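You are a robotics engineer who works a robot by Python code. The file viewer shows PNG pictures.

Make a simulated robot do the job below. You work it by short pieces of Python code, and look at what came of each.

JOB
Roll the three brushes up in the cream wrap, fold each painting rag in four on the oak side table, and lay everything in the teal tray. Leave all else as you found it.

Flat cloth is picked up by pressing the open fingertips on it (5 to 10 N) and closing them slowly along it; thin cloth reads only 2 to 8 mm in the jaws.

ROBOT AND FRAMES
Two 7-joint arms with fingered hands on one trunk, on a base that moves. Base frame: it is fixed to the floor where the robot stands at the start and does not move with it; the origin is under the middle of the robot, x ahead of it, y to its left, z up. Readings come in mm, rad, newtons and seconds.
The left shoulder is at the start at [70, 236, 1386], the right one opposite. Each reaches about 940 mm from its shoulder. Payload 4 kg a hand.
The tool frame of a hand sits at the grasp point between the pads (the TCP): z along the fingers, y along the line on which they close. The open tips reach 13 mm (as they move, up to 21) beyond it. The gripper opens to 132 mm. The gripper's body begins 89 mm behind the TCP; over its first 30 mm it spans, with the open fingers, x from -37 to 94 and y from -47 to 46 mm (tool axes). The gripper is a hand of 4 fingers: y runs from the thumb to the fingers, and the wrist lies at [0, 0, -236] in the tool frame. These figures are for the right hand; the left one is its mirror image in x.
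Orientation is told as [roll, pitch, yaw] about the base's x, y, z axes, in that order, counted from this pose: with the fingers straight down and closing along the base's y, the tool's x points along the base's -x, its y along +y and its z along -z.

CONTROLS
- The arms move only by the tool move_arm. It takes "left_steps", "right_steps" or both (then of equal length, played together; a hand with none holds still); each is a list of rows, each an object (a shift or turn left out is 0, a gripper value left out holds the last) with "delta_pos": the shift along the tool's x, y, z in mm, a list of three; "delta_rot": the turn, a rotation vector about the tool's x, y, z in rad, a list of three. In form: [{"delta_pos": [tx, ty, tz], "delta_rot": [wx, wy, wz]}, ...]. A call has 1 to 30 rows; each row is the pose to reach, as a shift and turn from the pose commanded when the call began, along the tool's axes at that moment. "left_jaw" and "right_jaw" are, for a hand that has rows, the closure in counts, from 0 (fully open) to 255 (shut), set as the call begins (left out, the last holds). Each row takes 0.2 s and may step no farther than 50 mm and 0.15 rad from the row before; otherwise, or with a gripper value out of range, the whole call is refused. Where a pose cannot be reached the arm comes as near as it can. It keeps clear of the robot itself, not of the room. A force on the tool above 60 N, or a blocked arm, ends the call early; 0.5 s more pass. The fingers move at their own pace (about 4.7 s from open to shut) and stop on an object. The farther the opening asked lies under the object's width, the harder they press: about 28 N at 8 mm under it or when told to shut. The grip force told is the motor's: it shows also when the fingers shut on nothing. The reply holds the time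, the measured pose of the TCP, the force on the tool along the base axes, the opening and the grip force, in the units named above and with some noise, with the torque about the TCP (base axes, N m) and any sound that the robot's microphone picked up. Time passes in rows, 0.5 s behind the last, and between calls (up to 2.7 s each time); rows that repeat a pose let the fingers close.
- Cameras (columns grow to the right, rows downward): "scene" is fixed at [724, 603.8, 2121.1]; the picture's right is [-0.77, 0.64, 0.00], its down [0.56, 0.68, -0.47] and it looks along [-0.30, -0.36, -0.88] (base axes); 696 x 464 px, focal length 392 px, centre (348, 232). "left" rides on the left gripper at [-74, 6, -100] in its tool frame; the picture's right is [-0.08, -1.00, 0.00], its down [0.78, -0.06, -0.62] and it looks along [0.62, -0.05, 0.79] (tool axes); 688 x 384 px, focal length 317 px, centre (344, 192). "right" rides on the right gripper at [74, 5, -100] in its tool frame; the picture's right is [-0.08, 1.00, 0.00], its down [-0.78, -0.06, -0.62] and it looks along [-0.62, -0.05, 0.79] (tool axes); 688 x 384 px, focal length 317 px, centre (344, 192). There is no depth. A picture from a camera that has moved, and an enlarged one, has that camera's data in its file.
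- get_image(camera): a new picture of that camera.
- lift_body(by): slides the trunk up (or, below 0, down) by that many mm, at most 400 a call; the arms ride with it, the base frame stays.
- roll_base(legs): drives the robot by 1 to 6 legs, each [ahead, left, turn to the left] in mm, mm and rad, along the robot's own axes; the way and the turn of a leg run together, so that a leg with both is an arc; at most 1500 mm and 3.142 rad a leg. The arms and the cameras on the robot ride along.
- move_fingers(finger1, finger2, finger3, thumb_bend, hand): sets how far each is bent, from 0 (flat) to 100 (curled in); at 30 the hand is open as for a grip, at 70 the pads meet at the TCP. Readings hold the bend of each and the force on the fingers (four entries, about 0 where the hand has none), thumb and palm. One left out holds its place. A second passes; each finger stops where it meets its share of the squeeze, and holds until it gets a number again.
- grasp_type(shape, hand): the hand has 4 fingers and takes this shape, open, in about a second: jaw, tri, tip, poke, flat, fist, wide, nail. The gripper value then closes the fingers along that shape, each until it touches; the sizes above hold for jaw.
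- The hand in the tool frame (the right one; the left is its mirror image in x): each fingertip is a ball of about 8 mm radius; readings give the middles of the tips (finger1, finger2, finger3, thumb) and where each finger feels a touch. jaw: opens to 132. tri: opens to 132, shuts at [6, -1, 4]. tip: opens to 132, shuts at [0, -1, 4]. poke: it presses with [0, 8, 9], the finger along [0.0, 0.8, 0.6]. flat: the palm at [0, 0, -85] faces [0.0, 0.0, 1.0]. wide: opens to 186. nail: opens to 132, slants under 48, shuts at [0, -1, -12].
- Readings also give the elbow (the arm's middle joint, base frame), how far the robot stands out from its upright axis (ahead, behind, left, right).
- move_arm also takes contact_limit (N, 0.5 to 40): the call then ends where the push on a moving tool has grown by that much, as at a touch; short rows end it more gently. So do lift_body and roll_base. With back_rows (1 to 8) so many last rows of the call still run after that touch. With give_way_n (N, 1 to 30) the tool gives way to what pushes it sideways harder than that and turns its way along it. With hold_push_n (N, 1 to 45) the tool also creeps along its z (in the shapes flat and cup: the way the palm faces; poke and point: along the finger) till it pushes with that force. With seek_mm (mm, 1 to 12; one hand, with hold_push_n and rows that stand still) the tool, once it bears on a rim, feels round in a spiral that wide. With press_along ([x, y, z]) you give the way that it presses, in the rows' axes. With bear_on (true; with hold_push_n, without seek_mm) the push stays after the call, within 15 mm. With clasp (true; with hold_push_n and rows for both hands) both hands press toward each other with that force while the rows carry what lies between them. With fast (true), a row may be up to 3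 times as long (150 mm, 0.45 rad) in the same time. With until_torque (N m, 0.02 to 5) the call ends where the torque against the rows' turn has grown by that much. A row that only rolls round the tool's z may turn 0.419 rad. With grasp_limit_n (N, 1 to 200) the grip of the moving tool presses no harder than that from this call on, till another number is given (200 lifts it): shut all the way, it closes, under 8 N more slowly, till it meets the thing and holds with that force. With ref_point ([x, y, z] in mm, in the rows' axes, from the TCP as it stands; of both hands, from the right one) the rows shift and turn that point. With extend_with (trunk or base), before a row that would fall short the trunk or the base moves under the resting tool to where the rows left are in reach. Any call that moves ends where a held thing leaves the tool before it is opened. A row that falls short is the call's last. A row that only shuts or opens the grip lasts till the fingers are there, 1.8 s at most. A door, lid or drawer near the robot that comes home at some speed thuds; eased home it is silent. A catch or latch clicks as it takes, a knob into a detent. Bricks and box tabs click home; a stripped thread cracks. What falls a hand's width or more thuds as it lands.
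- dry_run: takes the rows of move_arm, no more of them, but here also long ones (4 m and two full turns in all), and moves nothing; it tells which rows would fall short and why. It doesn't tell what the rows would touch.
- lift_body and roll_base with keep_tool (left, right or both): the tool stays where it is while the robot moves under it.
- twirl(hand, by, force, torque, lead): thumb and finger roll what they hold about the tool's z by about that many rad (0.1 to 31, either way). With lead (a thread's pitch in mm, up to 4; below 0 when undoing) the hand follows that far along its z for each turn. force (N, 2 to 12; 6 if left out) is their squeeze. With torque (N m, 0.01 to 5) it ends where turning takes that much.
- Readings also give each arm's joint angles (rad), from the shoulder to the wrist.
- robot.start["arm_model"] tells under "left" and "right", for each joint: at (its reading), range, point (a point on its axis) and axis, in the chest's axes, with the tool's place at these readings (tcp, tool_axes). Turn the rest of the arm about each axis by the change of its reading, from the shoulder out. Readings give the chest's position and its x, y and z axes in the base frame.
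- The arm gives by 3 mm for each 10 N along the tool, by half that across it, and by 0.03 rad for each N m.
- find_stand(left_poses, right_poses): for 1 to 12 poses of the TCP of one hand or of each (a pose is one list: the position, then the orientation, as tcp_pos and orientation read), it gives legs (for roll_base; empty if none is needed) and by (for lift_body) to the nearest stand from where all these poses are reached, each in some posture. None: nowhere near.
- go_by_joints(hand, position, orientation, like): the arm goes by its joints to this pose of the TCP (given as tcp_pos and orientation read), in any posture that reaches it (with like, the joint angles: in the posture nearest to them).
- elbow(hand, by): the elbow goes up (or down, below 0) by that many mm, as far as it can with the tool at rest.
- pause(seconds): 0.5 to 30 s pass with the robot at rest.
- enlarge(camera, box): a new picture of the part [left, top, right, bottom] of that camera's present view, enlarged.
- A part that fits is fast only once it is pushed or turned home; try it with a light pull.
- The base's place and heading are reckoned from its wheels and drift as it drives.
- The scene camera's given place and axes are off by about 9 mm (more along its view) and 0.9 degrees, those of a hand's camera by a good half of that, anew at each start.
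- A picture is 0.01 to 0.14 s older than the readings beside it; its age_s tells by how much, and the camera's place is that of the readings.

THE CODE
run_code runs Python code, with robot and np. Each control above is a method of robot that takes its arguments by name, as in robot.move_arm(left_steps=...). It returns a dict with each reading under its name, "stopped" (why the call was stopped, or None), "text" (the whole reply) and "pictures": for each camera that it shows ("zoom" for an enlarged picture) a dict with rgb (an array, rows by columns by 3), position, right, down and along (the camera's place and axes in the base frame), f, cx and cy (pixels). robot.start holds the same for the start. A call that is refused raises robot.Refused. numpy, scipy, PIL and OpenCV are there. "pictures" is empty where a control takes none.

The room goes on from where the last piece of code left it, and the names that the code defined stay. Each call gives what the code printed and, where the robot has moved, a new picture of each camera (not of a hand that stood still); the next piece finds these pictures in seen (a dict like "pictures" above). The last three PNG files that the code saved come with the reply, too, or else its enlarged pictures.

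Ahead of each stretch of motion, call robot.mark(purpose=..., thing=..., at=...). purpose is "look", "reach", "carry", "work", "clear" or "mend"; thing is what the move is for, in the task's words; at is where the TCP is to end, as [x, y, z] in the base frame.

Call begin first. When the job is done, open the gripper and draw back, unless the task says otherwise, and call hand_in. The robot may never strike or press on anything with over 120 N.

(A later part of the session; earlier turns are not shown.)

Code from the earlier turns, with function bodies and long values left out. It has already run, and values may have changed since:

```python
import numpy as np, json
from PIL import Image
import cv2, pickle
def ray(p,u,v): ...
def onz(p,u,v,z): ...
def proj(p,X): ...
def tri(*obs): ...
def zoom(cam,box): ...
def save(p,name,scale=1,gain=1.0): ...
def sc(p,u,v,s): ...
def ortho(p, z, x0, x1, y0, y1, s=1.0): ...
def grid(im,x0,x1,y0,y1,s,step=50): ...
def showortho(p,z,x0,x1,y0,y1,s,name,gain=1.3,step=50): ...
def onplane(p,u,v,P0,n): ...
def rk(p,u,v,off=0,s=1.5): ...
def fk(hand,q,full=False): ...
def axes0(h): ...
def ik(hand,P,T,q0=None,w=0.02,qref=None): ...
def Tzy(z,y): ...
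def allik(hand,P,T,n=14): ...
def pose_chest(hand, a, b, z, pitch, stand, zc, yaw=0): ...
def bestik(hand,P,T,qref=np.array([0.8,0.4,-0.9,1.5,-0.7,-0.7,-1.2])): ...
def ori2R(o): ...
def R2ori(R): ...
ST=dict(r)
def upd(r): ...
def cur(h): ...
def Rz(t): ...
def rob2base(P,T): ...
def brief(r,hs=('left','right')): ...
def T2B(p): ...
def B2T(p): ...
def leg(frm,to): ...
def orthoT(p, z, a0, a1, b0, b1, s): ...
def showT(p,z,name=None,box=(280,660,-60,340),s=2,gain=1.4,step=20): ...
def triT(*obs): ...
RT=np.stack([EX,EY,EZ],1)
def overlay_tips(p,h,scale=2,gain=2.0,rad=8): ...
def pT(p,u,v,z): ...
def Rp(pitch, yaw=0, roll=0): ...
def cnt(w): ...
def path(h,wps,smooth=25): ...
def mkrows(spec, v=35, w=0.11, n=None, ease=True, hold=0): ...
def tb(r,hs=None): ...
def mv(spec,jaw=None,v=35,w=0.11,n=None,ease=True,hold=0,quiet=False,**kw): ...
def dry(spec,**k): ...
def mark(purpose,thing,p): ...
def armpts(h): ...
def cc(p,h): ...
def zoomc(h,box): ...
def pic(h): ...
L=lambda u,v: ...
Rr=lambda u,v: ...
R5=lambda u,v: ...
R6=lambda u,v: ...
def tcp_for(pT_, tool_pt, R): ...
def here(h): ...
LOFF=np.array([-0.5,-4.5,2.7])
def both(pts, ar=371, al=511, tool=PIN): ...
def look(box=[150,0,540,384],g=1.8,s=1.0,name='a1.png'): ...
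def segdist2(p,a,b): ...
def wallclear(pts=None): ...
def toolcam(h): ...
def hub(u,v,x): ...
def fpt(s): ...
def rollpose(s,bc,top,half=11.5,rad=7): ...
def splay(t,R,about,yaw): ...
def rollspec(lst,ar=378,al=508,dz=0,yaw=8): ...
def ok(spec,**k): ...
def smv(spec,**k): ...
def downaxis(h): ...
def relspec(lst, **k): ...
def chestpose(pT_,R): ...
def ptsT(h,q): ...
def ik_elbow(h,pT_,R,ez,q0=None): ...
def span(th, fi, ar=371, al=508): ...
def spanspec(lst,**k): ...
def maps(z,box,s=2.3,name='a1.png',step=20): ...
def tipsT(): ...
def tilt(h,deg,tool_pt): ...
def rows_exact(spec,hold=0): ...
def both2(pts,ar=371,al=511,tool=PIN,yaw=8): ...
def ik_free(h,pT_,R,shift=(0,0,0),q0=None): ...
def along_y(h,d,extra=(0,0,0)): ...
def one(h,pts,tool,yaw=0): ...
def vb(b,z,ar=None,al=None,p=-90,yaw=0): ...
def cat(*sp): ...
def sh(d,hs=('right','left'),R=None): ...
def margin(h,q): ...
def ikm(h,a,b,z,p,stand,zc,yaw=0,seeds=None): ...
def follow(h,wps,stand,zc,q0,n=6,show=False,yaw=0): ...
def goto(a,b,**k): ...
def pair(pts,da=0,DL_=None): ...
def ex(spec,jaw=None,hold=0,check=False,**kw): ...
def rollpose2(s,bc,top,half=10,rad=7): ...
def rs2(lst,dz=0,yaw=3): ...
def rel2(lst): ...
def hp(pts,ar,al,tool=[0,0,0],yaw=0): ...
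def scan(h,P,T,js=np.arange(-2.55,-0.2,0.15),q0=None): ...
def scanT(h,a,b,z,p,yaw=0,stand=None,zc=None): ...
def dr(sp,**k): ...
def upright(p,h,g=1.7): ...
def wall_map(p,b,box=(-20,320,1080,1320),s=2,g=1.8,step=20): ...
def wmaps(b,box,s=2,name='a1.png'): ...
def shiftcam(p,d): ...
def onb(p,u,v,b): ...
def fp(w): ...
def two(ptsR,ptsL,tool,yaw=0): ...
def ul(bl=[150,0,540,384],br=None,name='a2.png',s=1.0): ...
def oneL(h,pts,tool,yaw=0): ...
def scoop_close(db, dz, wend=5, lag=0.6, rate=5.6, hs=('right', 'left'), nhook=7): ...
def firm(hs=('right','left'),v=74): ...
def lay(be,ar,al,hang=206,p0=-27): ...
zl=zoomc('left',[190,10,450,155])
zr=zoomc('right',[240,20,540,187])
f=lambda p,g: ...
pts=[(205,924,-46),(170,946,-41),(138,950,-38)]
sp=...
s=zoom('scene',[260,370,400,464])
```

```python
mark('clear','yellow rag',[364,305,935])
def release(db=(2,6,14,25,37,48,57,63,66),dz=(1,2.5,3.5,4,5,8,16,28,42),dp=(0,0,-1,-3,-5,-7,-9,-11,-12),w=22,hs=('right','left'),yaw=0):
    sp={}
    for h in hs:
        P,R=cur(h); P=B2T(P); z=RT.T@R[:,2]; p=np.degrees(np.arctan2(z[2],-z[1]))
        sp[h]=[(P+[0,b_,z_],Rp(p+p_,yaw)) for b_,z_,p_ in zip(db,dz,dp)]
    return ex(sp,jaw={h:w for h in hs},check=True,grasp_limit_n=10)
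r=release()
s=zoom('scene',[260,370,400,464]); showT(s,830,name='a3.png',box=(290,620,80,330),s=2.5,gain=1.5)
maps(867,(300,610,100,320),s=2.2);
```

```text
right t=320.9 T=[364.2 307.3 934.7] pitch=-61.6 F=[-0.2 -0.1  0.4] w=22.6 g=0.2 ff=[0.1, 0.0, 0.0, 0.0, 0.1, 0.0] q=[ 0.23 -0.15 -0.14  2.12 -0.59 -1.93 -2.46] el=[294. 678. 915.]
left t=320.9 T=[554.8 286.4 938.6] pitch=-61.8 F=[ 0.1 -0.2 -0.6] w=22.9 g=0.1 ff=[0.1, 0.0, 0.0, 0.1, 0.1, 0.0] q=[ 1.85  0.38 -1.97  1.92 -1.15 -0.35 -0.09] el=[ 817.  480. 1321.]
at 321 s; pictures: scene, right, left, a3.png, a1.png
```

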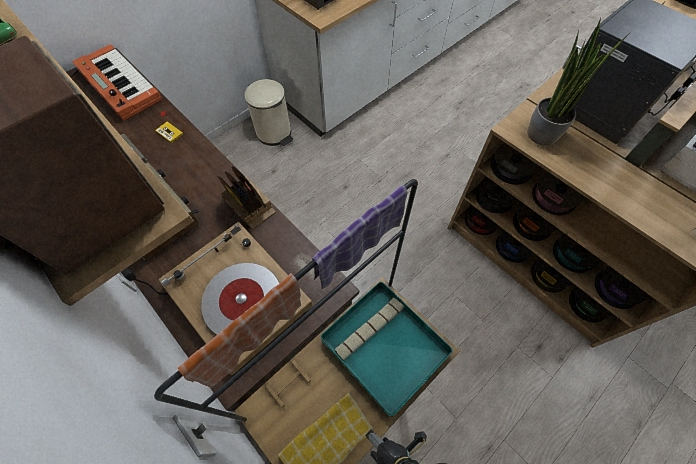

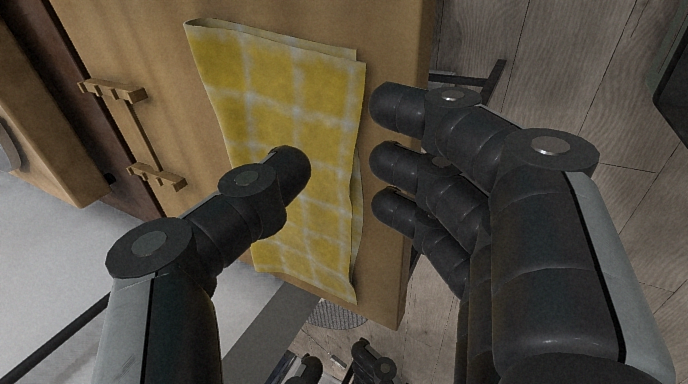

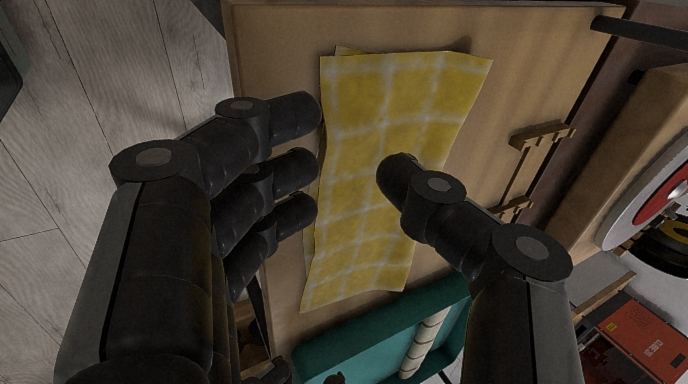

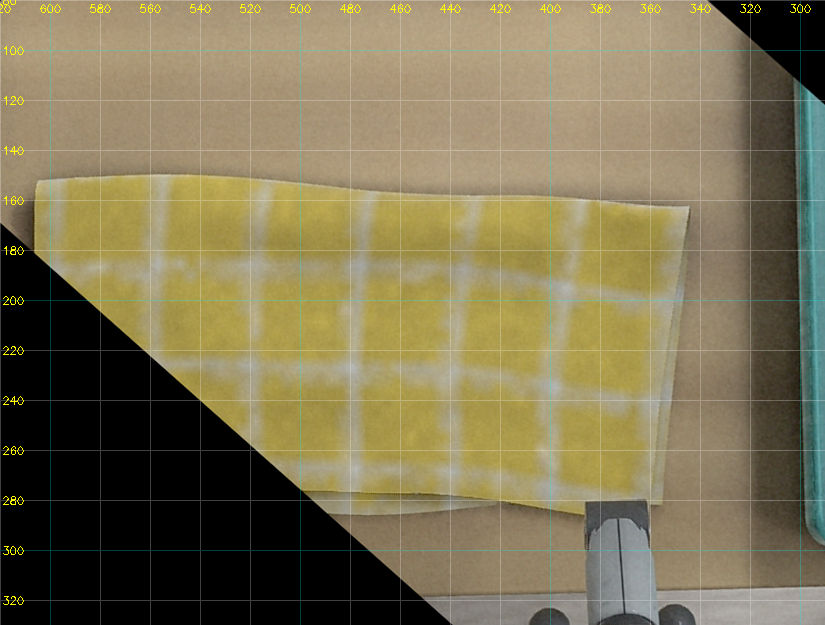

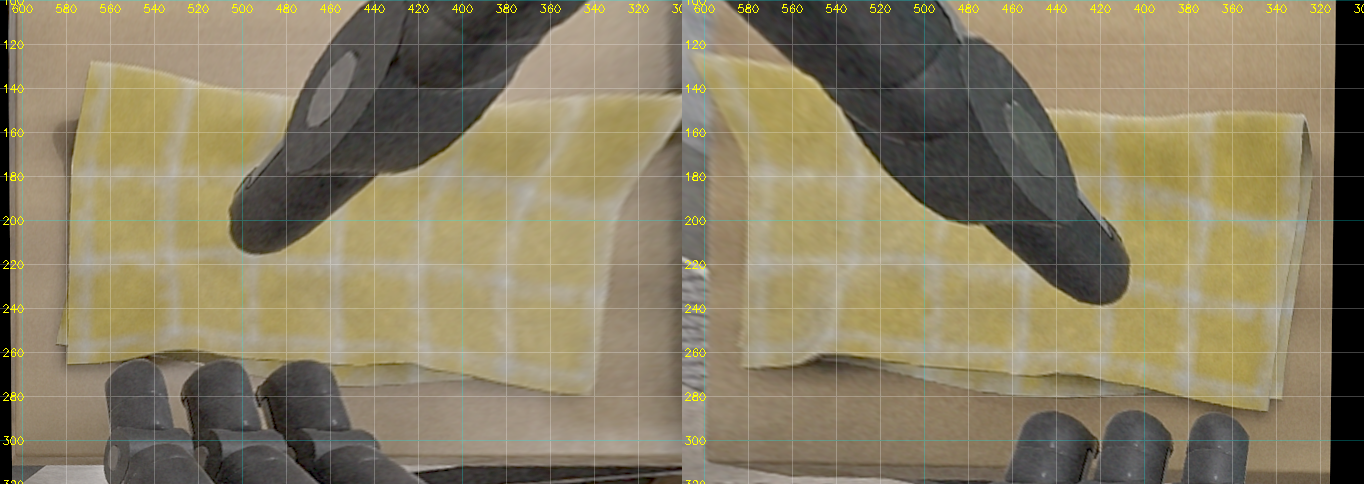

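```python
def rspec(pts,tool=[0,0,0],h='right'):
    return {h:[(tcp_for([a,b,z],tool,Rp(p,y))+(LOFF if h=='left' else 0),Rp(p,y)) for a,b,z,p,y in pts]}
for y in (90,-90):
    o=scanT('right',456,214,876,-90,yaw=y); print(y,' '.join(f'{m:5.2f}' if m>0 else '    .' for j,m,q in o))
    sp=rspec([(390,270,950,-68,y*.15),(430,230,935,-82,y*.6),(456,214,905,-90,y),(456,214,876,-90,y)])
    sp.update(rspec([(600,320,960,-58,0),(640,345,975,-52,0),(660,350,980,-50,0),(660,350,980,-50,0)],h='left'))
    print(y,dr(sp,v=25,w=0.12))
```

```text
90  0.02  0.17  0.32  0.25  0.14  0.06     .     .     .     .     .     .     .     .     .     .
90 right hand would fall short: row 4, 5, 6, 7, 8, 9, 10, 11, 12, 13, 14, 15, 16, 17 (row 4: the arm would meet the robot's body; short by 4.0 mm and 0.052 rad; another posture of the arm reaches the last pose; with extend_with the robot looks for a place from which the rows are in reach)
-90  0.02  0.17  0.32  0.25  0.14  0.06     .     .     .     .     .     .     .     .     .     .
-90 right hand would fall short: row 3, 4, 5, 6, 7, 8, 9, 10, 11, 12, 13, 14, 15, 16, 17 (row 3: joint 6 at its end (1 is at the shoulder); short by 8.0 mm and 0.035 rad; another posture of the arm reaches the last pose; with extend_with the robot looks for a place from which the rows are in reach)
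at 321 s; pictures: scene
```

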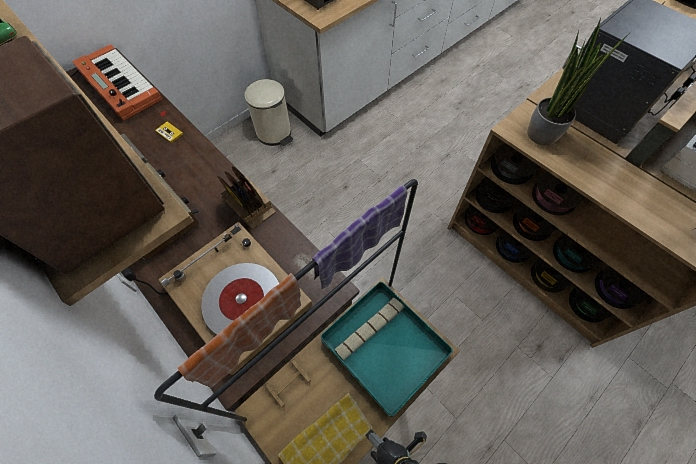

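```python
qn=np.array(ST['right_joint angles'])
js=np.arange(-0.15,-2.3,-0.15)
print('j3   ',' '.join(f'{j:5.2f}' for j in js))
for pose in[(364,307,935,-62,0),(380,290,935,-50,0),(390,260,935,-50,0),(400,240,935,-45,0),(420,220,935,-50,0),(420,220,935,-60,0),(430,214,935,-70,0)]:
    P,T=chestpose(pose[:3],Rp(*pose[3:])); o=scan('right',P,T,js,q0=qn)
    print(pose,' '.join(f'{m:5.2f}' for j,m,q in o))
P,T=chestpose([364,307,935],Rp(-62)); 
for j,m,q in scan('right',P,T,js,q0=qn)[::2]: print(np.round(q,2),ptsT('right',q)[0])
```

```text
j3    -0.15 -0.30 -0.45 -0.60 -0.75 -0.90 -1.05 -1.20 -1.35 -1.50 -1.65 -1.80 -1.95 -2.10 -2.25
(364, 307, 935, -62, 0)  0.08  0.10  0.10  0.09  0.03 -0.06 -0.13 -0.19 -0.23 -0.26 -0.29 -0.42 -0.54 -0.66 -0.78
(380, 290, 935, -50, 0)  0.25  0.29  0.32  0.32  0.32  0.23  0.10 -0.01 -0.09 -0.14 -0.22 -0.36 -0.49 -0.62 -0.73
(390, 260, 935, -50, 0)  0.24  0.32  0.35  0.35  0.28  0.08 -0.10 -0.24 -0.32 -0.36 -0.40 -0.52 -0.63 -0.73 -0.83
(400, 240, 935, -45, 0) -0.36 -0.07  0.43  0.45  0.45  0.21 -0.14 -0.42 -0.52 -0.53 -0.54 -0.63 -0.71 -0.79 -0.87
(420, 220, 935, -50, 0) -0.17  0.26  0.39  0.40  0.26 -0.09 -0.42 -0.60 -0.63 -0.62 -0.59 -0.67 -0.75 -0.83 -0.91
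(420, 220, 935, -60, 0)  0.19  0.23  0.25  0.17 -0.09 -0.31 -0.48 -0.57 -0.61 -0.62 -0.60 -0.63 -0.72 -0.81 -0.90
(430, 214, 935, -70, 0)  0.10  0.12  0.12 -0.05 -0.27 -0.46 -0.60 -0.67 -0.71 -0.72 -0.71 -0.75 -0.88 -1.01 -1.14
[ 0.24 -0.14 -0.15  2.1  -0.56 -1.93 -2.47] [290. 674. 916.]
[ 0.32  0.14 -0.45  2.11  0.09 -1.91 -2.74] [203. 650. 921.]
[ 0.48  0.34 -0.75  2.09  0.67 -1.94 -2.97] [144. 607. 954.]
[ 0.7   0.46 -1.05  2.06  1.12 -2.01 -3.13] [ 111.  561. 1002.]
[ 0.93  0.51 -1.35  2.02  1.47 -2.11 -3.23] [  96.  521. 1057.]
[ 1.17  0.52 -1.65  1.98  1.76 -2.23 -3.27] [  96.  489. 1115.]
[ 1.41  0.47 -1.95  1.94  2.01 -2.35 -3.27] [ 111.  464. 1176.]
[ 1.62  0.36 -2.25  1.91  2.25 -2.49 -3.21] [ 144.  447. 1238.]
at 321 s; pictures: none, as the robot has not moved
```

```python
js=np.arange(-0.15,-2.3,-0.15)
for pose in[(364,307,935,-62,0),(380,290,935,-50,0),(380,290,935,-50,12),(380,290,935,-50,-12),(380,290,935,-50,-25),(390,260,935,-45,-20),(330,260,935,-45,0),(330,260,935,-40,-15),(380,250,935,-35,0),(380,250,935,-35,-15)]:
    P,T=chestpose(pose[:3],Rp(*pose[3:])); o=scan('right',P,T,js[::-1],q0=np.array([1.8,0.2,-2.2,1.9,-1.0,-0.5,0.0]))[::-1]
    print(pose,' '.join(f'{m:5.2f}' for j,m,q in o)); print('     j5',' '.join(f'{q[4]:5.2f}' for j,m,q in o)); print('     j6',' '.join(f'{q[5]:5.2f}' for j,m,q in o))
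```

```text
(364, 307, 935, -62, 0) -2.49 -2.09 -1.52 -1.09 -0.83 -0.63 -0.47 -0.34 -0.22 -0.11  0.00  0.12  0.23  0.36  0.32
     j5 -3.96 -3.55 -2.98 -2.56 -2.29 -2.10 -1.94 -1.81 -1.69 -1.57 -1.46 -1.35 -1.23 -1.11 -0.97
     j6 -0.91 -1.03 -1.06 -0.99 -0.90 -0.82 -0.75 -0.68 -0.62 -0.56 -0.51 -0.46 -0.41 -0.36 -0.31
(380, 290, 935, -50, 0) -3.22 -2.99 -2.70 -2.21 -1.08 -0.74 -0.54 -0.39 -0.26 -0.15 -0.04  0.07  0.19  0.31  0.32
     j5 -4.69 -4.46 -4.16 -3.68 -2.55 -2.21 -2.01 -1.86 -1.73 -1.61 -1.50 -1.39 -1.28 -1.16 -1.03
     j6 -0.85 -0.96 -1.09 -1.22 -1.21 -1.12 -1.04 -0.97 -0.91 -0.86 -0.80 -0.75 -0.70 -0.65 -0.59
(380, 290, 935, -50, 12) -9.00 -9.00 -0.84 -0.55 -0.37 -0.23 -0.12 -0.02  0.07  0.16  0.25  0.33  0.39  0.38  0.32
     j5 -2.97 -3.00 -2.30 -2.02 -1.84 -1.70 -1.59 -1.49 -1.39 -1.31 -1.22 -1.13 -1.04 -0.94 -0.83
     j6 -1.32 -1.32 -1.22 -1.13 -1.06 -1.00 -0.94 -0.89 -0.85 -0.81 -0.77 -0.74 -0.70 -0.66 -0.63
(380, 290, 935, -50, -12) -3.37 -3.15 -2.89 -2.60 -2.17 -1.42 -0.98 -0.74 -0.56 -0.40 -0.27 -0.13 -0.00  0.14  0.29
     j5 -4.84 -4.61 -4.36 -4.06 -3.64 -2.89 -2.45 -2.20 -2.02 -1.87 -1.73 -1.60 -1.47 -1.33 -1.18
     j6 -0.61 -0.73 -0.87 -1.01 -1.13 -1.17 -1.08 -1.00 -0.92 -0.84 -0.77 -0.70 -0.63 -0.56 -0.49
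(380, 290, 935, -50, -25) -3.39 -3.17 -2.93 -2.67 -2.36 -1.89 -1.34 -0.99 -0.76 -0.58 -0.43 -0.28 -0.13  0.02  0.19
     j5 -4.86 -4.64 -4.40 -4.14 -3.83 -3.36 -2.80 -2.46 -2.23 -2.05 -1.89 -1.75 -1.60 -1.45 -1.28
     j6 -0.41 -0.54 -0.69 -0.84 -0.98 -1.09 -1.08 -0.98 -0.89 -0.79 -0.70 -0.60 -0.51 -0.42 -0.33
(390, 260, 935, -45, -20) -3.55 -3.35 -3.15 -2.94 -2.71 -2.39 -1.58 -0.97 -0.71 -0.53 -0.38 -0.24 -0.11  0.03  0.18
     j5 -5.01 -4.82 -4.62 -4.41 -4.17 -3.85 -3.04 -2.43 -2.18 -2.00 -1.85 -1.71 -1.58 -1.44 -1.29
     j6 -0.45 -0.58 -0.72 -0.87 -1.01 -1.16 -1.27 -1.16 -1.05 -0.94 -0.85 -0.75 -0.65 -0.56 -0.46
(330, 260, 935, -45, 0)  0.42 -9.00 -9.00 -0.51 -0.34 -0.22 -0.12 -0.04  0.04  0.11  0.18  0.26  0.34  0.42  0.32
     j5 -1.04 -2.39 -2.49 -1.97 -1.80 -1.69 -1.59 -1.51 -1.43 -1.36 -1.28 -1.21 -1.13 -1.04 -0.95
     j6 -1.55 -1.42 -1.40 -1.28 -1.21 -1.14 -1.09 -1.04 -0.99 -0.95 -0.91 -0.87 -0.83 -0.79 -0.75
(330, 260, 935, -40, -15) -3.63 -3.44 -3.25 -3.05 -2.83 -2.56 -1.96 -0.91 -0.66 -0.49 -0.35 -0.23 -0.11  0.01  0.14
     j5 -5.10 -4.91 -4.71 -4.51 -4.30 -4.03 -3.43 -2.38 -2.13 -1.96 -1.82 -1.70 -1.58 -1.45 -1.32
     j6 -0.67 -0.77 -0.88 -0.99 -1.10 -1.21 -1.32 -1.24 -1.16 -1.09 -1.02 -0.95 -0.88 -0.81 -0.74
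(380, 250, 935, -35, 0) -0.89 -0.84 -0.82 -0.84 -9.00 -9.00  0.39  0.17  0.12  0.12  0.15  0.19  0.24  0.30  0.32
     j5 -2.36 -2.31 -2.28 -2.30 -1.03 -0.84 -1.07 -1.30 -1.35 -1.35 -1.32 -1.28 -1.23 -1.16 -1.08
     j6 -1.89 -1.81 -1.74 -1.67 -1.44 -1.42 -1.39 -1.34 -1.29 -1.23 -1.18 -1.13 -1.07 -1.01 -0.95
(380, 250, 935, -35, -15) -3.93 -3.72 -3.53 -3.34 -3.16 -2.99 -2.79 -2.53 -1.17 -0.74 -0.53 -0.37 -0.23 -0.10  0.04
     j5 -5.39 -5.19 -4.99 -4.81 -4.63 -4.45 -4.26 -3.99 -2.64 -2.21 -2.00 -1.84 -1.70 -1.56 -1.42
     j6 -0.45 -0.55 -0.66 -0.78 -0.90 -1.02 -1.13 -1.25 -1.33 -1.22 -1.12 -1.03 -0.93 -0.84 -0.74
at 321 s; pictures: none, as the robot has not moved
```

```python
def jpath(h,q0,q1,n=10):
    C=np.array(ST['chest position']); Ax=np.array(ST['chest axes']).T
    for t in np.linspace(0,1,n+1):
        p,R,pts=fk(h,q0+(q1-q0)*t,True); Rw=RT.T@Ax@R; pt=B2T(C+Ax@p)
        print(pt.round(),'z',Rw[:,2].round(2),'el',B2T(C+Ax@pts[3]).round(),'wr',B2T(C+Ax@pts[5]).round())
for y in (90,-90):
    P,T=chestpose([456,214,940],Rp(-90,y)); o=scan('right',P,T,[-2.15],q0=np.array([1.8,0.2,-2.2,1.5,-1.1,0,-np.radians(y)*-1]))
    print(y,o[0][1],o[0][2].round(2)); jpath('right',qn,o[0][2])
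for yw in (0,8,16):
  for y in (90,-90):
    sp=rspec([(375,270,940,-45,yw),(385,245,940,-35,yw),(420,230,940,-55,yw),(440,220,935,-80,y*.3),(456,214,905,-90,y)])
    print(yw,y,dr(sp,v=30,w=0.13))
```

```text
90 -1.1856474909418901 [ 1.82 -0.05 -2.15  0.94 -1.22  0.54  4.19]
[362. 310. 936.] z [ 0.   -0.48 -0.88] el [292. 678. 915.] wr [ 362.  423. 1144.]
[486. 260. 999.] z [ 0.2  -0.66 -0.73] el [297. 629. 936.] wr [ 438.  416. 1170.]
[ 608.  260. 1047.] z [ 0.42 -0.69 -0.58] el [300. 585. 963.] wr [ 508.  424. 1185.]
[ 712.  294. 1064.] z [ 0.61 -0.61 -0.51] el [303. 547. 996.] wr [ 567.  438. 1183.]
[ 781.  341. 1042.] z [ 0.72 -0.45 -0.52] el [ 305.  514. 1033.] wr [ 610.  448. 1165.]
[805. 377. 990.] z [ 0.73 -0.29 -0.62] el [ 305.  487. 1074.] wr [ 633.  446. 1136.]
[785. 387. 928.] z [ 0.64 -0.16 -0.75] el [ 304.  467. 1118.] wr [ 634.  425. 1106.]
[727. 366. 878.] z [ 0.48 -0.08 -0.87] el [ 302.  452. 1164.] wr [ 614.  385. 1085.]
[643. 321. 859.] z [ 0.29 -0.04 -0.96] el [ 298.  444. 1212.] wr [ 575.  329. 1085.]
[548. 266. 880.] z [ 0.12 -0.01 -0.99] el [ 293.  442. 1260.] wr [ 521.  268. 1115.]
[456. 214. 940.] z [ 0.  0. -1.] el [ 286.  447. 1309.] wr [ 456.  214. 1176.]
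-90 0.2426101935417082 [ 1.82 -0.05 -2.15  0.94 -1.22  0.54  1.05]
[362. 310. 936.] z [ 0.   -0.48 -0.88] el [292. 678. 915.] wr [ 362.  423. 1144.]
[486. 260. 999.] z [ 0.2  -0.66 -0.73] el [297. 629. 936.] wr [ 438.  416. 1170.]
[ 609.  260. 1047.] z [ 0.42 -0.69 -0.58] el [300. 585. 963.] wr [ 509.  424. 1185.]
[ 712.  294. 1064.] z [ 0.61 -0.61 -0.51] el [303. 547. 996.] wr [ 567.  438. 1183.]
[ 781.  341. 1042.] z [ 0.72 -0.45 -0.52] el [ 305.  514. 1033.] wr [ 610.  448. 1165.]
[806. 377. 990.] z [ 0.73 -0.29 -0.62] el [ 305.  487. 1074.] wr [ 633.  446. 1136.]
[785. 387. 928.] z [ 0.64 -0.16 -0.75] el [ 304.  467. 1118.] wr [ 634.  425. 1106.]
[727. 366. 878.] z [ 0.48 -0.08 -0.87] el [ 302.  452. 1164.] wr [ 614.  385. 1085.]
[643. 321. 859.] z [ 0.29 -0.03 -0.96] el [ 298.  444. 1212.] wr [ 575.  329. 1085.]
[548. 266. 880.] z [ 0.12 -0.01 -0.99] el [ 293.  442. 1260.] wr [ 521.  268. 1115.]
[456. 214. 940.] z [ 0.  0. -1.] el [ 287.  447. 1309.] wr [ 456.  214. 1176.]
0 90 right hand would fall short: row 12, 13, 14, 15, 16, 17, 18, 19, 20, 21, 22 (row 12: the arm would meet the robot's body; short by 2.0 mm and 0.052 rad; another posture of the arm reaches the last pose; with extend_with the robot looks for a place from which the rows are in reach)
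0 -90 right hand would fall short: row 13, 14, 15, 16, 17 (row 13: joint 6 at its end (1 is at the shoulder); short by 3.0 mm and 0.105 rad; another posture of the arm reaches the last pose; with extend_with the robot looks for a place from which the rows are in reach)
8 90 right hand would fall short: row 12, 13, 14, 15, 16, 17, 18, 19, 20, 21 (row 12: the arm would meet the robot's body; short by 6.0 mm and 0.157 rad; another posture of the arm reaches the last pose; with extend_with the robot looks for a place from which the rows are in reach)
8 -90 right hand would fall short: row 14, 15, 16, 17, 18 (row 14: joint 6 at its end (1 is at the shoulder); short by 2.0 mm and 0.105 rad; another posture of the arm reaches the last pose; with extend_with the robot looks for a place from which the rows are in reach)
16 90 right hand would fall short: row 9, 11, 12, 13, 14, 15, 16, 17, 18, 19, 20, 21 (row 9: the arm would meet the robot's body; short by 6.0 mm and 0.122 rad; another posture of the arm reaches the last pose; with extend_with the robot looks for a place from which the rows are in reach)
16 -90 right hand would fall short: row 15, 16, 17, 18, 19 (row 15: joint 6 at its end (1 is at the shoulder); short by 2.0 mm and 0.07 rad; another posture of the arm reaches the last pose; with extend_with the robot looks for a place from which the rows are in reach)
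at 321 s; pictures: scene
```

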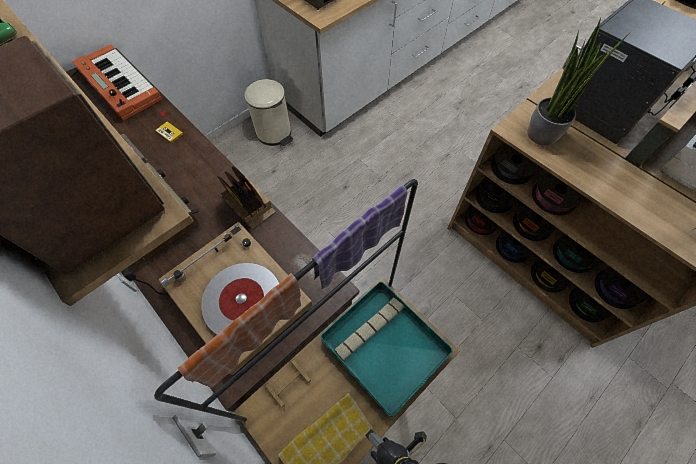

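```python
park=rspec([(330,325,960,-55,0),(290,330,985,-48,0),(260,330,1000,-45,0)])
for y in (86,-94):
    sp=rspec([(520,255,945,-72,y*.3),(475,222,930,-85,y*.75),(457,214,905,-90,y)],h='left'); sp.update(park)
    print(y,dr(sp,v=25,w=0.12))
    sp=rspec([(520,255,945,-72,y*.3),(475,222,930,-85,y*.75),(457,214,880,-90,y),(457,214,1010,-90,y),(457,200,1010,-75,0),(457,320,885,-52,0)],h='left'); sp.update({'right':park['right']+[park['right'][-1]]*3})
    print(y,dr(sp,v=45,w=0.2))
```

```text
86 every row is in reach
86 every row is in reach
-94 every row is in reach
-94 every row is in reach
at 321 s; pictures: scene
```

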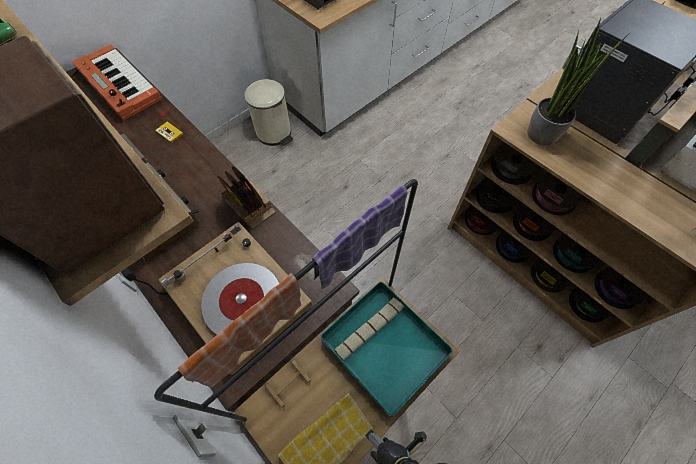

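```python
mark('reach','yellow rag',[457,210,880])
y=86
sp=rspec([(520,255,945,-72,y*.3),(475,222,930,-85,y*.75),(457,214,905,-90,y)],h='left'); sp.update(park)
r=smv(sp,v=25,w=0.12,jaw={'left':48}); print(tipsT())
maps(867,(300,610,100,320),s=2.2);
```

```text
left t=325.1 T=[456.6 208.3 906. ] pitch=-90.1 F=[-0.1  0.  -0.2] w=47.7 g=0.0 ff=[0.0, 0.0, 0.0, 0.0, 0.0, 0.1] q=[ 1.69 -0.29 -2.22  0.6  -1.25  0.61  0.85] el=[ 593.  471. 1262.]
right t=325.1 T=[ 260.1  329.7 1000.2] pitch=-45.1 F=[-0.4  0.1  0.2] w=22.6 g=0.0 ff=[0.1, 0.0, 0.1, 0.0, 0.0, 0.1] q=[ 0.07 -0.16  0.11  2.46 -0.43 -1.74 -2.88] el=[287. 731. 901.]
left [array([426.2, 232.8, 899.5]), array([425.1, 210. , 900.6]), array([423.3, 186.9, 900.5]), array([490.8, 205.7, 903.3])] tq [0.   0.   0.01]
right [array([237.4, 339.8, 983. ]), array([260.6, 339.9, 983.4]), array([283.3, 340.1, 983.8]), array([ 260.3,  312. , 1012.8])] tq [-0.04 -0.06  0.07]
None
at 325 s; pictures: scene, right, left, a1.png
```

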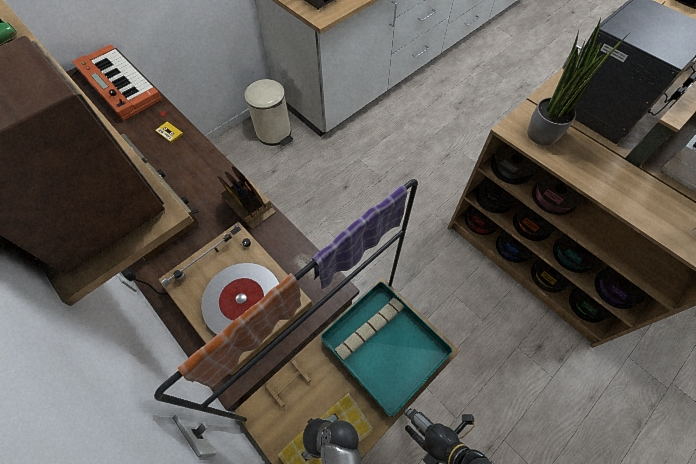

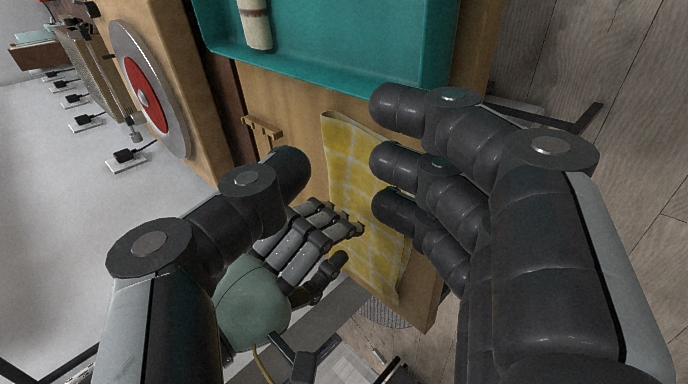

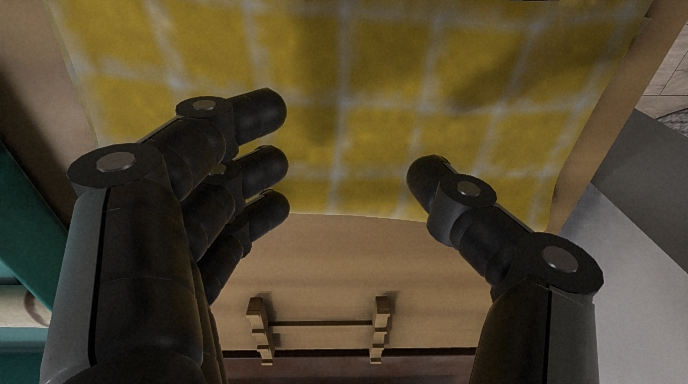

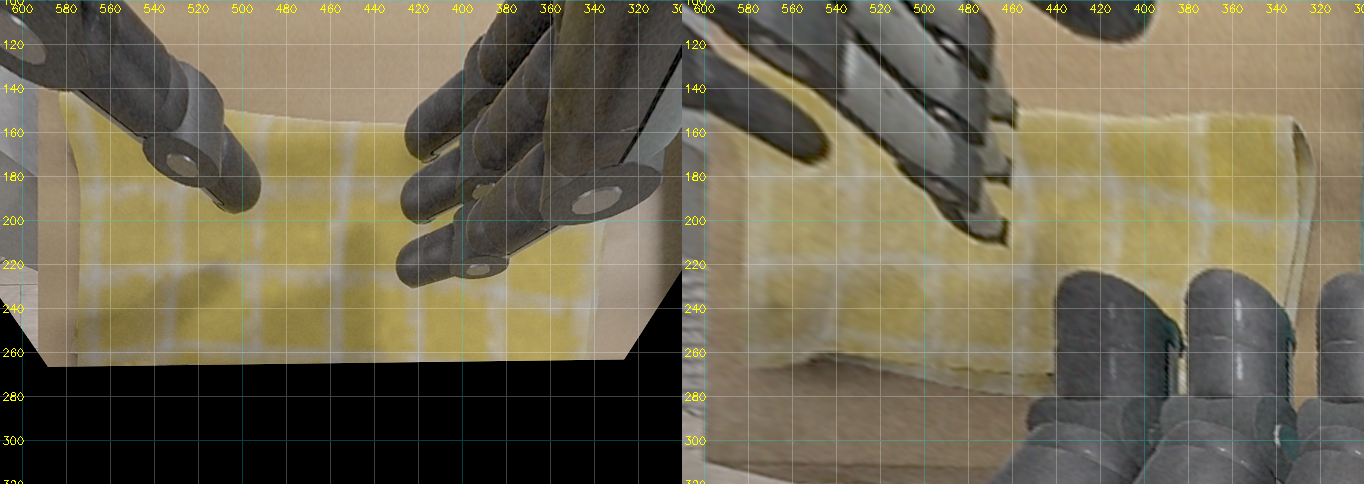

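```python
R_=Rp(-91.8,86)
r=mv({'left':[([455,211.5,890],R_),([454.5,212,874],R_)]},v=7,contact_limit=3); print(tipsT())
mark('work','yellow rag',[455,212,878])
r=mv({'left':[here('left')]},n=4,hold_push_n=7); print(tipsT())
```

```text
STOPPED: stopped in row 7 (left hand): the force on the tool changed by as much as was asked; the commanded pose now lies on the row's line, as far along as the tool got
left t=327.4 T=[454.6 212.7 876.1] pitch=-90.3 F=[ 0.5 -0.2  0.4] w=48.1 g=0.1 ff=[0.0, 0.0, 0.0, 0.0, 0.1, 0.1] q=[ 1.64 -0.24 -2.16  0.64 -1.21  0.54  0.86] el=[ 608.  465. 1248.]
left [array([424.3, 237.5, 870.8]), array([423. , 214.8, 871.9]), array([421. , 191.6, 871.8]), array([488.7, 209.9, 872.1])] tq [0.01 0.05 0.  ]
right [array([237.6, 339.5, 983. ]), array([260.8, 339.6, 983.4]), array([283.5, 339.8, 983.8]), array([ 260.5,  311.7, 1012.8])] tq [-0.   -0.07  0.07]
None
left t=328.4 T=[455.3 212.5 875.7] pitch=-90.2 F=[0.7 0.3 8.5] w=47.0 g=0.0 ff=[0.0, 0.0, 0.0, 0.0, 0.1, 0.1] q=[ 1.64 -0.24 -2.17  0.64 -1.21  0.54  0.86] el=[ 606.  465. 1247.]
left [array([424.9, 237.2, 870.2]), array([423.8, 214.5, 871.4]), array([421.7, 191.3, 871.2]), array([488.2, 210. , 871. ])] tq [ 0.01 -0.19  0.03]
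right [array([237.6, 339.9, 983.2]), array([260.8, 340. , 983.6]), array([283.5, 340.2, 984. ]), array([ 260.5,  312.1, 1013. ])] tq [-0.01 -0.08  0.08]
None
at 328 s; pictures: scene, left
```

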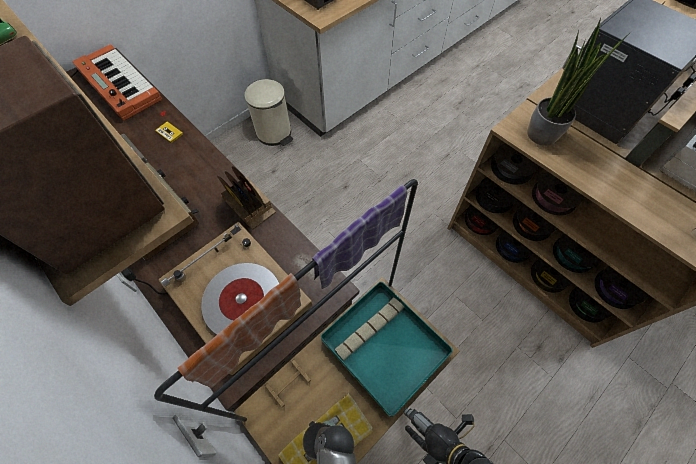

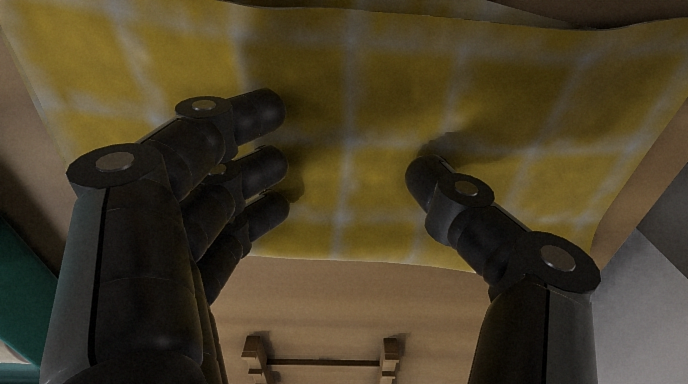

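```python
r=mv({'left':[(B2T(cur('left')[0]),Rp(-90.3,86))]},n=3,hold=2,hold_push_n=7); print(tipsT())
```

```text
left t=329.9 T=[454.1 212.7 874.9] pitch=-89.9 F=[1.7 0.6 7.3] w=48.8 g=0.0 ff=[0.0, 0.0, 0.1, 0.0, 0.0, 0.1] q=[ 1.64 -0.26 -2.18  0.62 -1.21  0.54  0.87] el=[ 601.  468. 1246.]
left [array([424.6, 237.7, 870.5]), array([423.4, 214.2, 870.1]), array([421.8, 191.4, 870.9]), array([487.3, 209.9, 871.6])] tq [ 0.07  0.32 -0.03]
right [array([237.7, 339.8, 983.2]), array([260.9, 339.9, 983.6]), array([283.6, 340.1, 984. ]), array([ 260.6,  312. , 1013. ])] tq [ 0.01 -0.07  0.08]
None
at 330 s; pictures: scene
```

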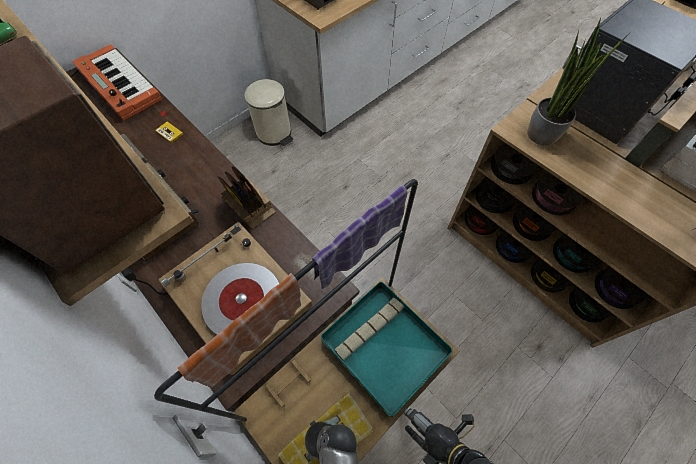

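```python
P=B2T(cur('left')[0])
r=ex({'left':[(P,Rp(-91.0,86))]*12},jaw={'left':5},hold_push_n=7,grasp_limit_n=7.5); print(tipsT())
pl=zoomc('left',[120,0,560,300]); save(pl,'a2.png',scale=1.5,gain=2.2)
pr=zoomc('right',[290,90,450,330]); Image.fromarray(upright(pr,'right')).save('a3.png')
```

```text
left t=332.5 T=[453.3 212.8 873.8] pitch=-90.1 F=[-0.9  0.   6.7] w=8.5 g=6.9 ff=[0.1, 0.0, 0.1, 0.1, 0.0, 0.1] q=[ 1.63 -0.26 -2.18  0.61 -1.21  0.55  0.86] el=[ 600.  467. 1244.]
left [array([448.3, 236.2, 870.3]), array([444.2, 213.2, 869.8]), array([443.3, 190.9, 870.4]), array([462.9, 212.2, 873. ])] tq [-0.04  0.08  0.  ]
right [array([237.4, 339.7, 983.1]), array([260.6, 339.8, 983.5]), array([283.3, 340. , 983.9]), array([ 260.3,  311.9, 1012.9])] tq [-0.03 -0.07  0.06]
None
at 333 s; pictures: scene, left, a2.png, a3.png
```

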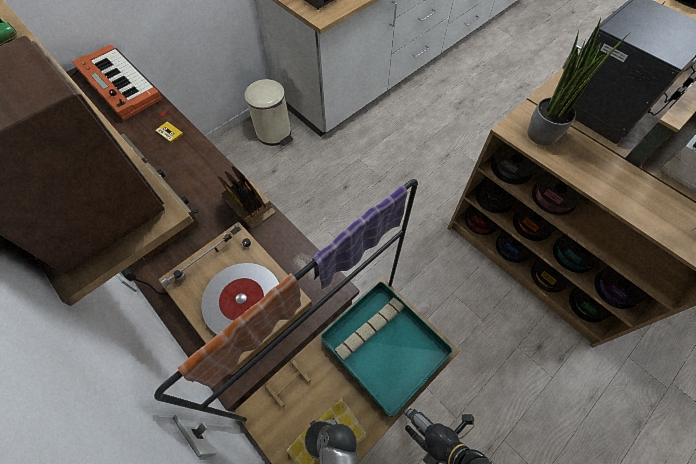

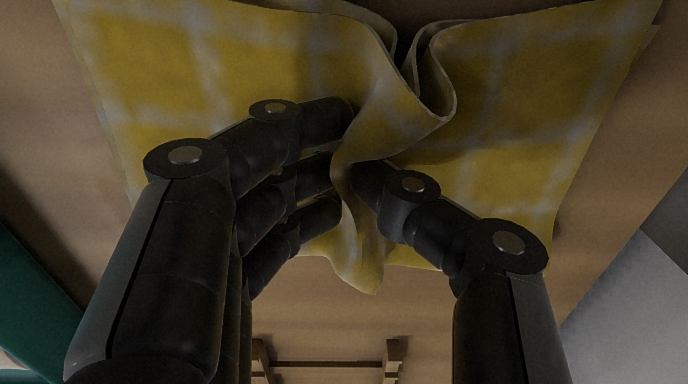

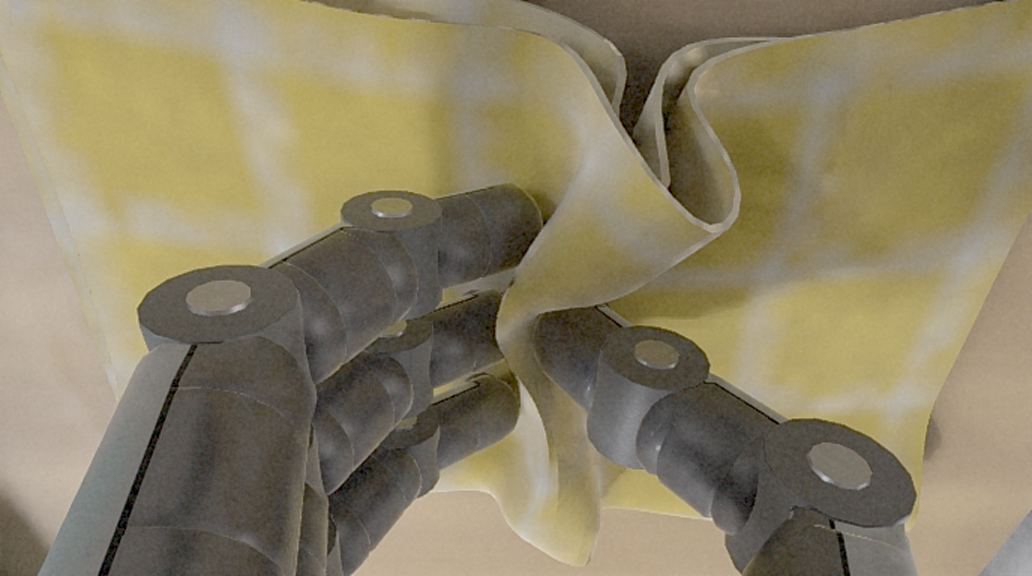

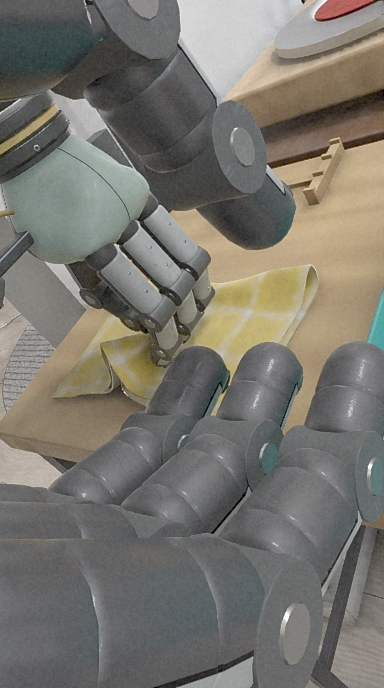

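```python
mark('work','yellow rag',[453,212,990])
P=B2T(cur('left')[0])
r=smv({'left':[(P+[0,0,15],None),(P+[0,0,112],None)]},v=12)
pl=zoomc('left',[120,0,560,384]); save(pl,'a2.png',scale=1.5,gain=2.2)
pr=zoomc('right',[150,100,480,384]); Image.fromarray(upright(pr,'right')).save('a3.png')
```

```text
left t=335.2 T=[453.8 212.1 982.2] pitch=-90.1 F=[ 0.4  0.1 -0.6] w=2.2 g=0.9 ff=[0.0, 0.0, 0.0, 0.1, 0.1, 0.0] q=[ 1.87 -0.24 -2.22  0.74 -1.25  0.73  0.91] el=[ 607.  474. 1321.]
at 335 s; pictures: scene, left, a2.png, a3.png
```

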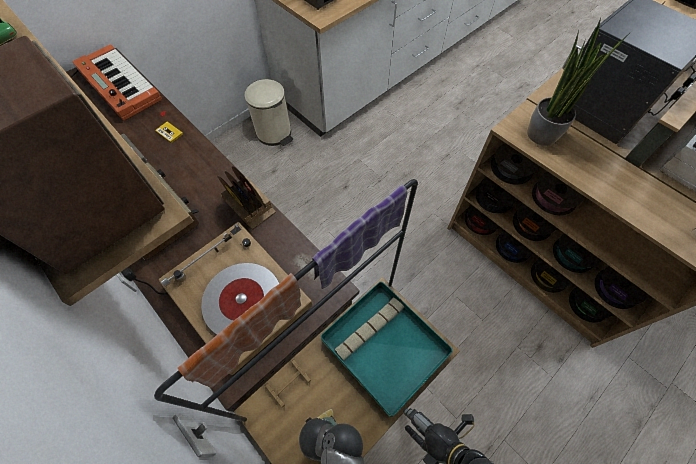

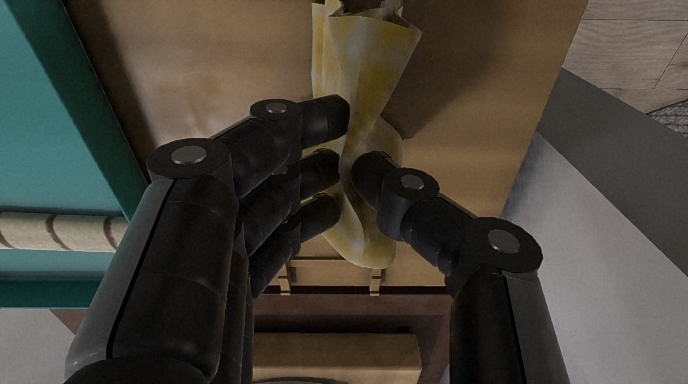

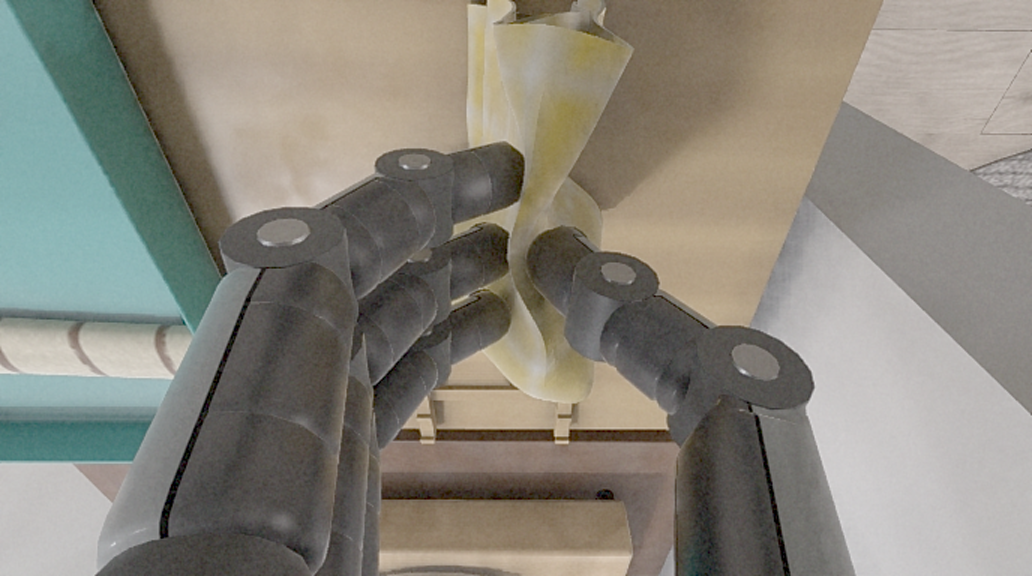

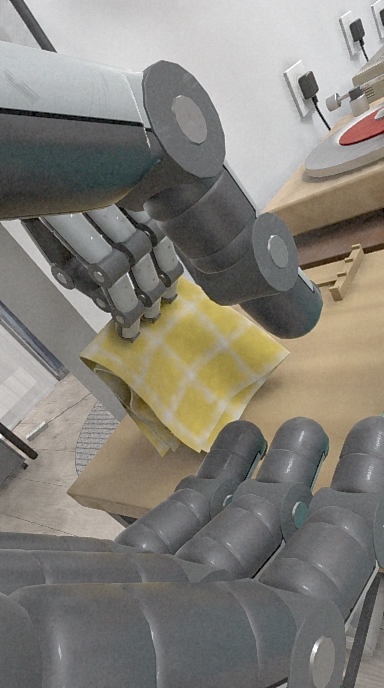

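```python
firm(('left',))
mark('work','yellow rag',[455,262,892])
sp=rspec([(455,190,1000,-84,50),(455,140,1000,-72,0)],h='left')
sp2=rspec([(455,140,988,-68,0),(455,168,968,-64,0),(455,195,948,-60,0),(455,262,892,-52,0)],h='left')
print(dr(cat(sp,sp2),v=25,w=0.12))
r=smv(sp,v=15,w=0.12)
pl=zoomc('left',[120,0,560,384]); save(pl,'a2.png',scale=1.5,gain=2.2)
pr=zoomc('right',[150,100,480,384]); Image.fromarray(upright(pr,'right')).save('a3.png')
```

```text
left t=336.3 T=[453.3 212.4 982.5] pitch=-90.1 F=[ 0.3 -0.1 -0.5] w=13.3 g=0.1 ff=[0.0, 0.0, 0.0, 0.0, 0.0, 0.0] q=[ 1.87 -0.24 -2.22  0.75 -1.26  0.73  0.91] el=[ 607.  475. 1322.]
[[70.0, 69.0, 70.0, 70.0]]
every row is in reach
left t=340.1 T=[ 454.4  135.9 1002.7] pitch=-72.0 F=[ 0.5  0.1 -0.5] w=12.9 g=0.1 ff=[0.1, 0.0, 0.0, 0.1, 0.0, 0.0] q=[ 1.92 -0.2  -2.25  0.86 -1.02  0.46 -0.43] el=[ 622.  476. 1339.]
at 341 s; pictures: scene, left, a2.png, a3.png
```

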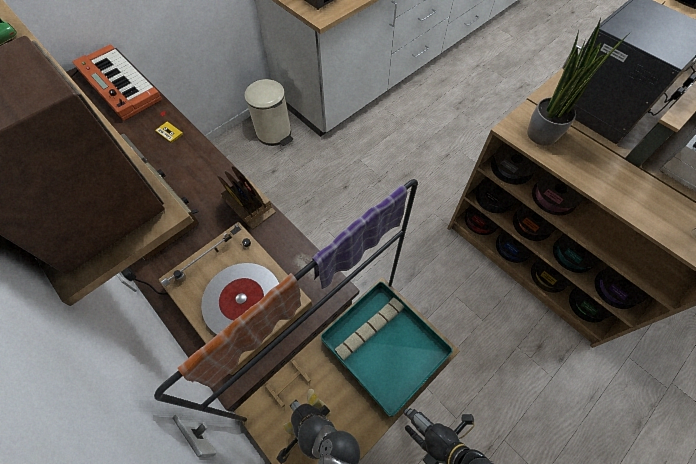

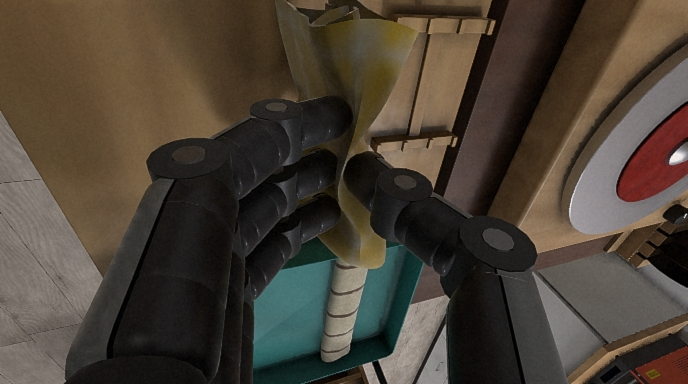

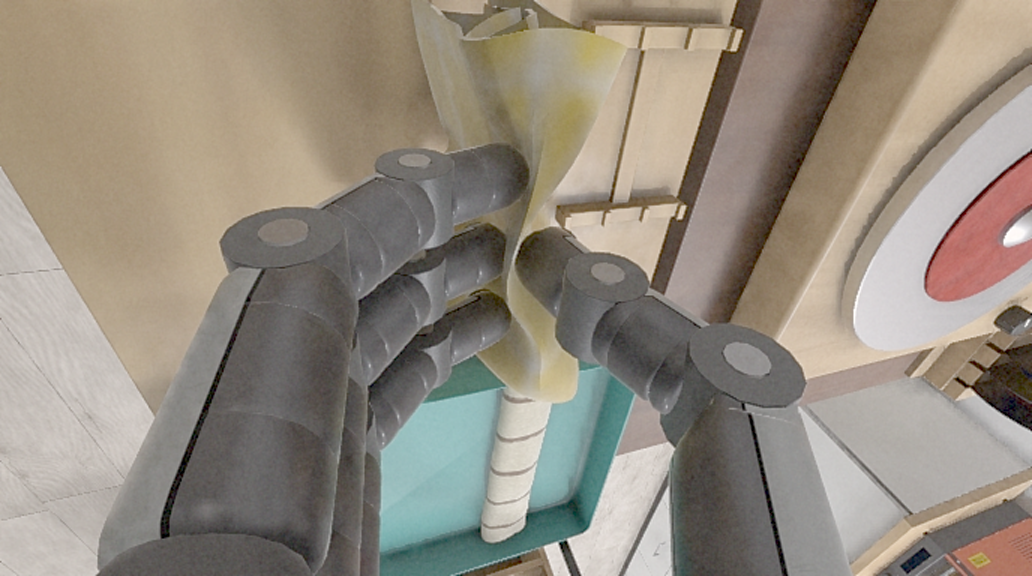

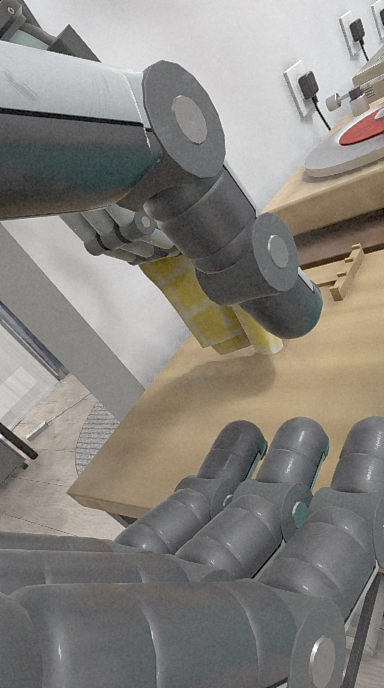

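```python
r=smv(sp2,v=12,w=0.07)
pl=zoomc('left',[120,0,560,384]); save(pl,'a2.png',scale=1.5,gain=2.2)
pr=zoomc('right',[250,100,520,384]); Image.fromarray(upright(pr,'right')).save('a3.png')
s=zoom('scene',[260,370,400,464]); showT(s,832,name='a1.png',box=(340,600,100,330),s=2.8,gain=1.5);
```

```text
left t=347.7 T=[455.7 256.6 895. ] pitch=-52.0 F=[ 0.1 -0.5 -0.7] w=12.9 g=0.1 ff=[0.0, 0.1, 0.0, 0.0, 0.0, 0.0] q=[ 1.82 -0.01 -2.15  1.7  -1.03 -0.48  0.1 ] el=[ 685.  458. 1311.]
at 348 s; pictures: scene, left, a2.png, a3.png, a1.png
```

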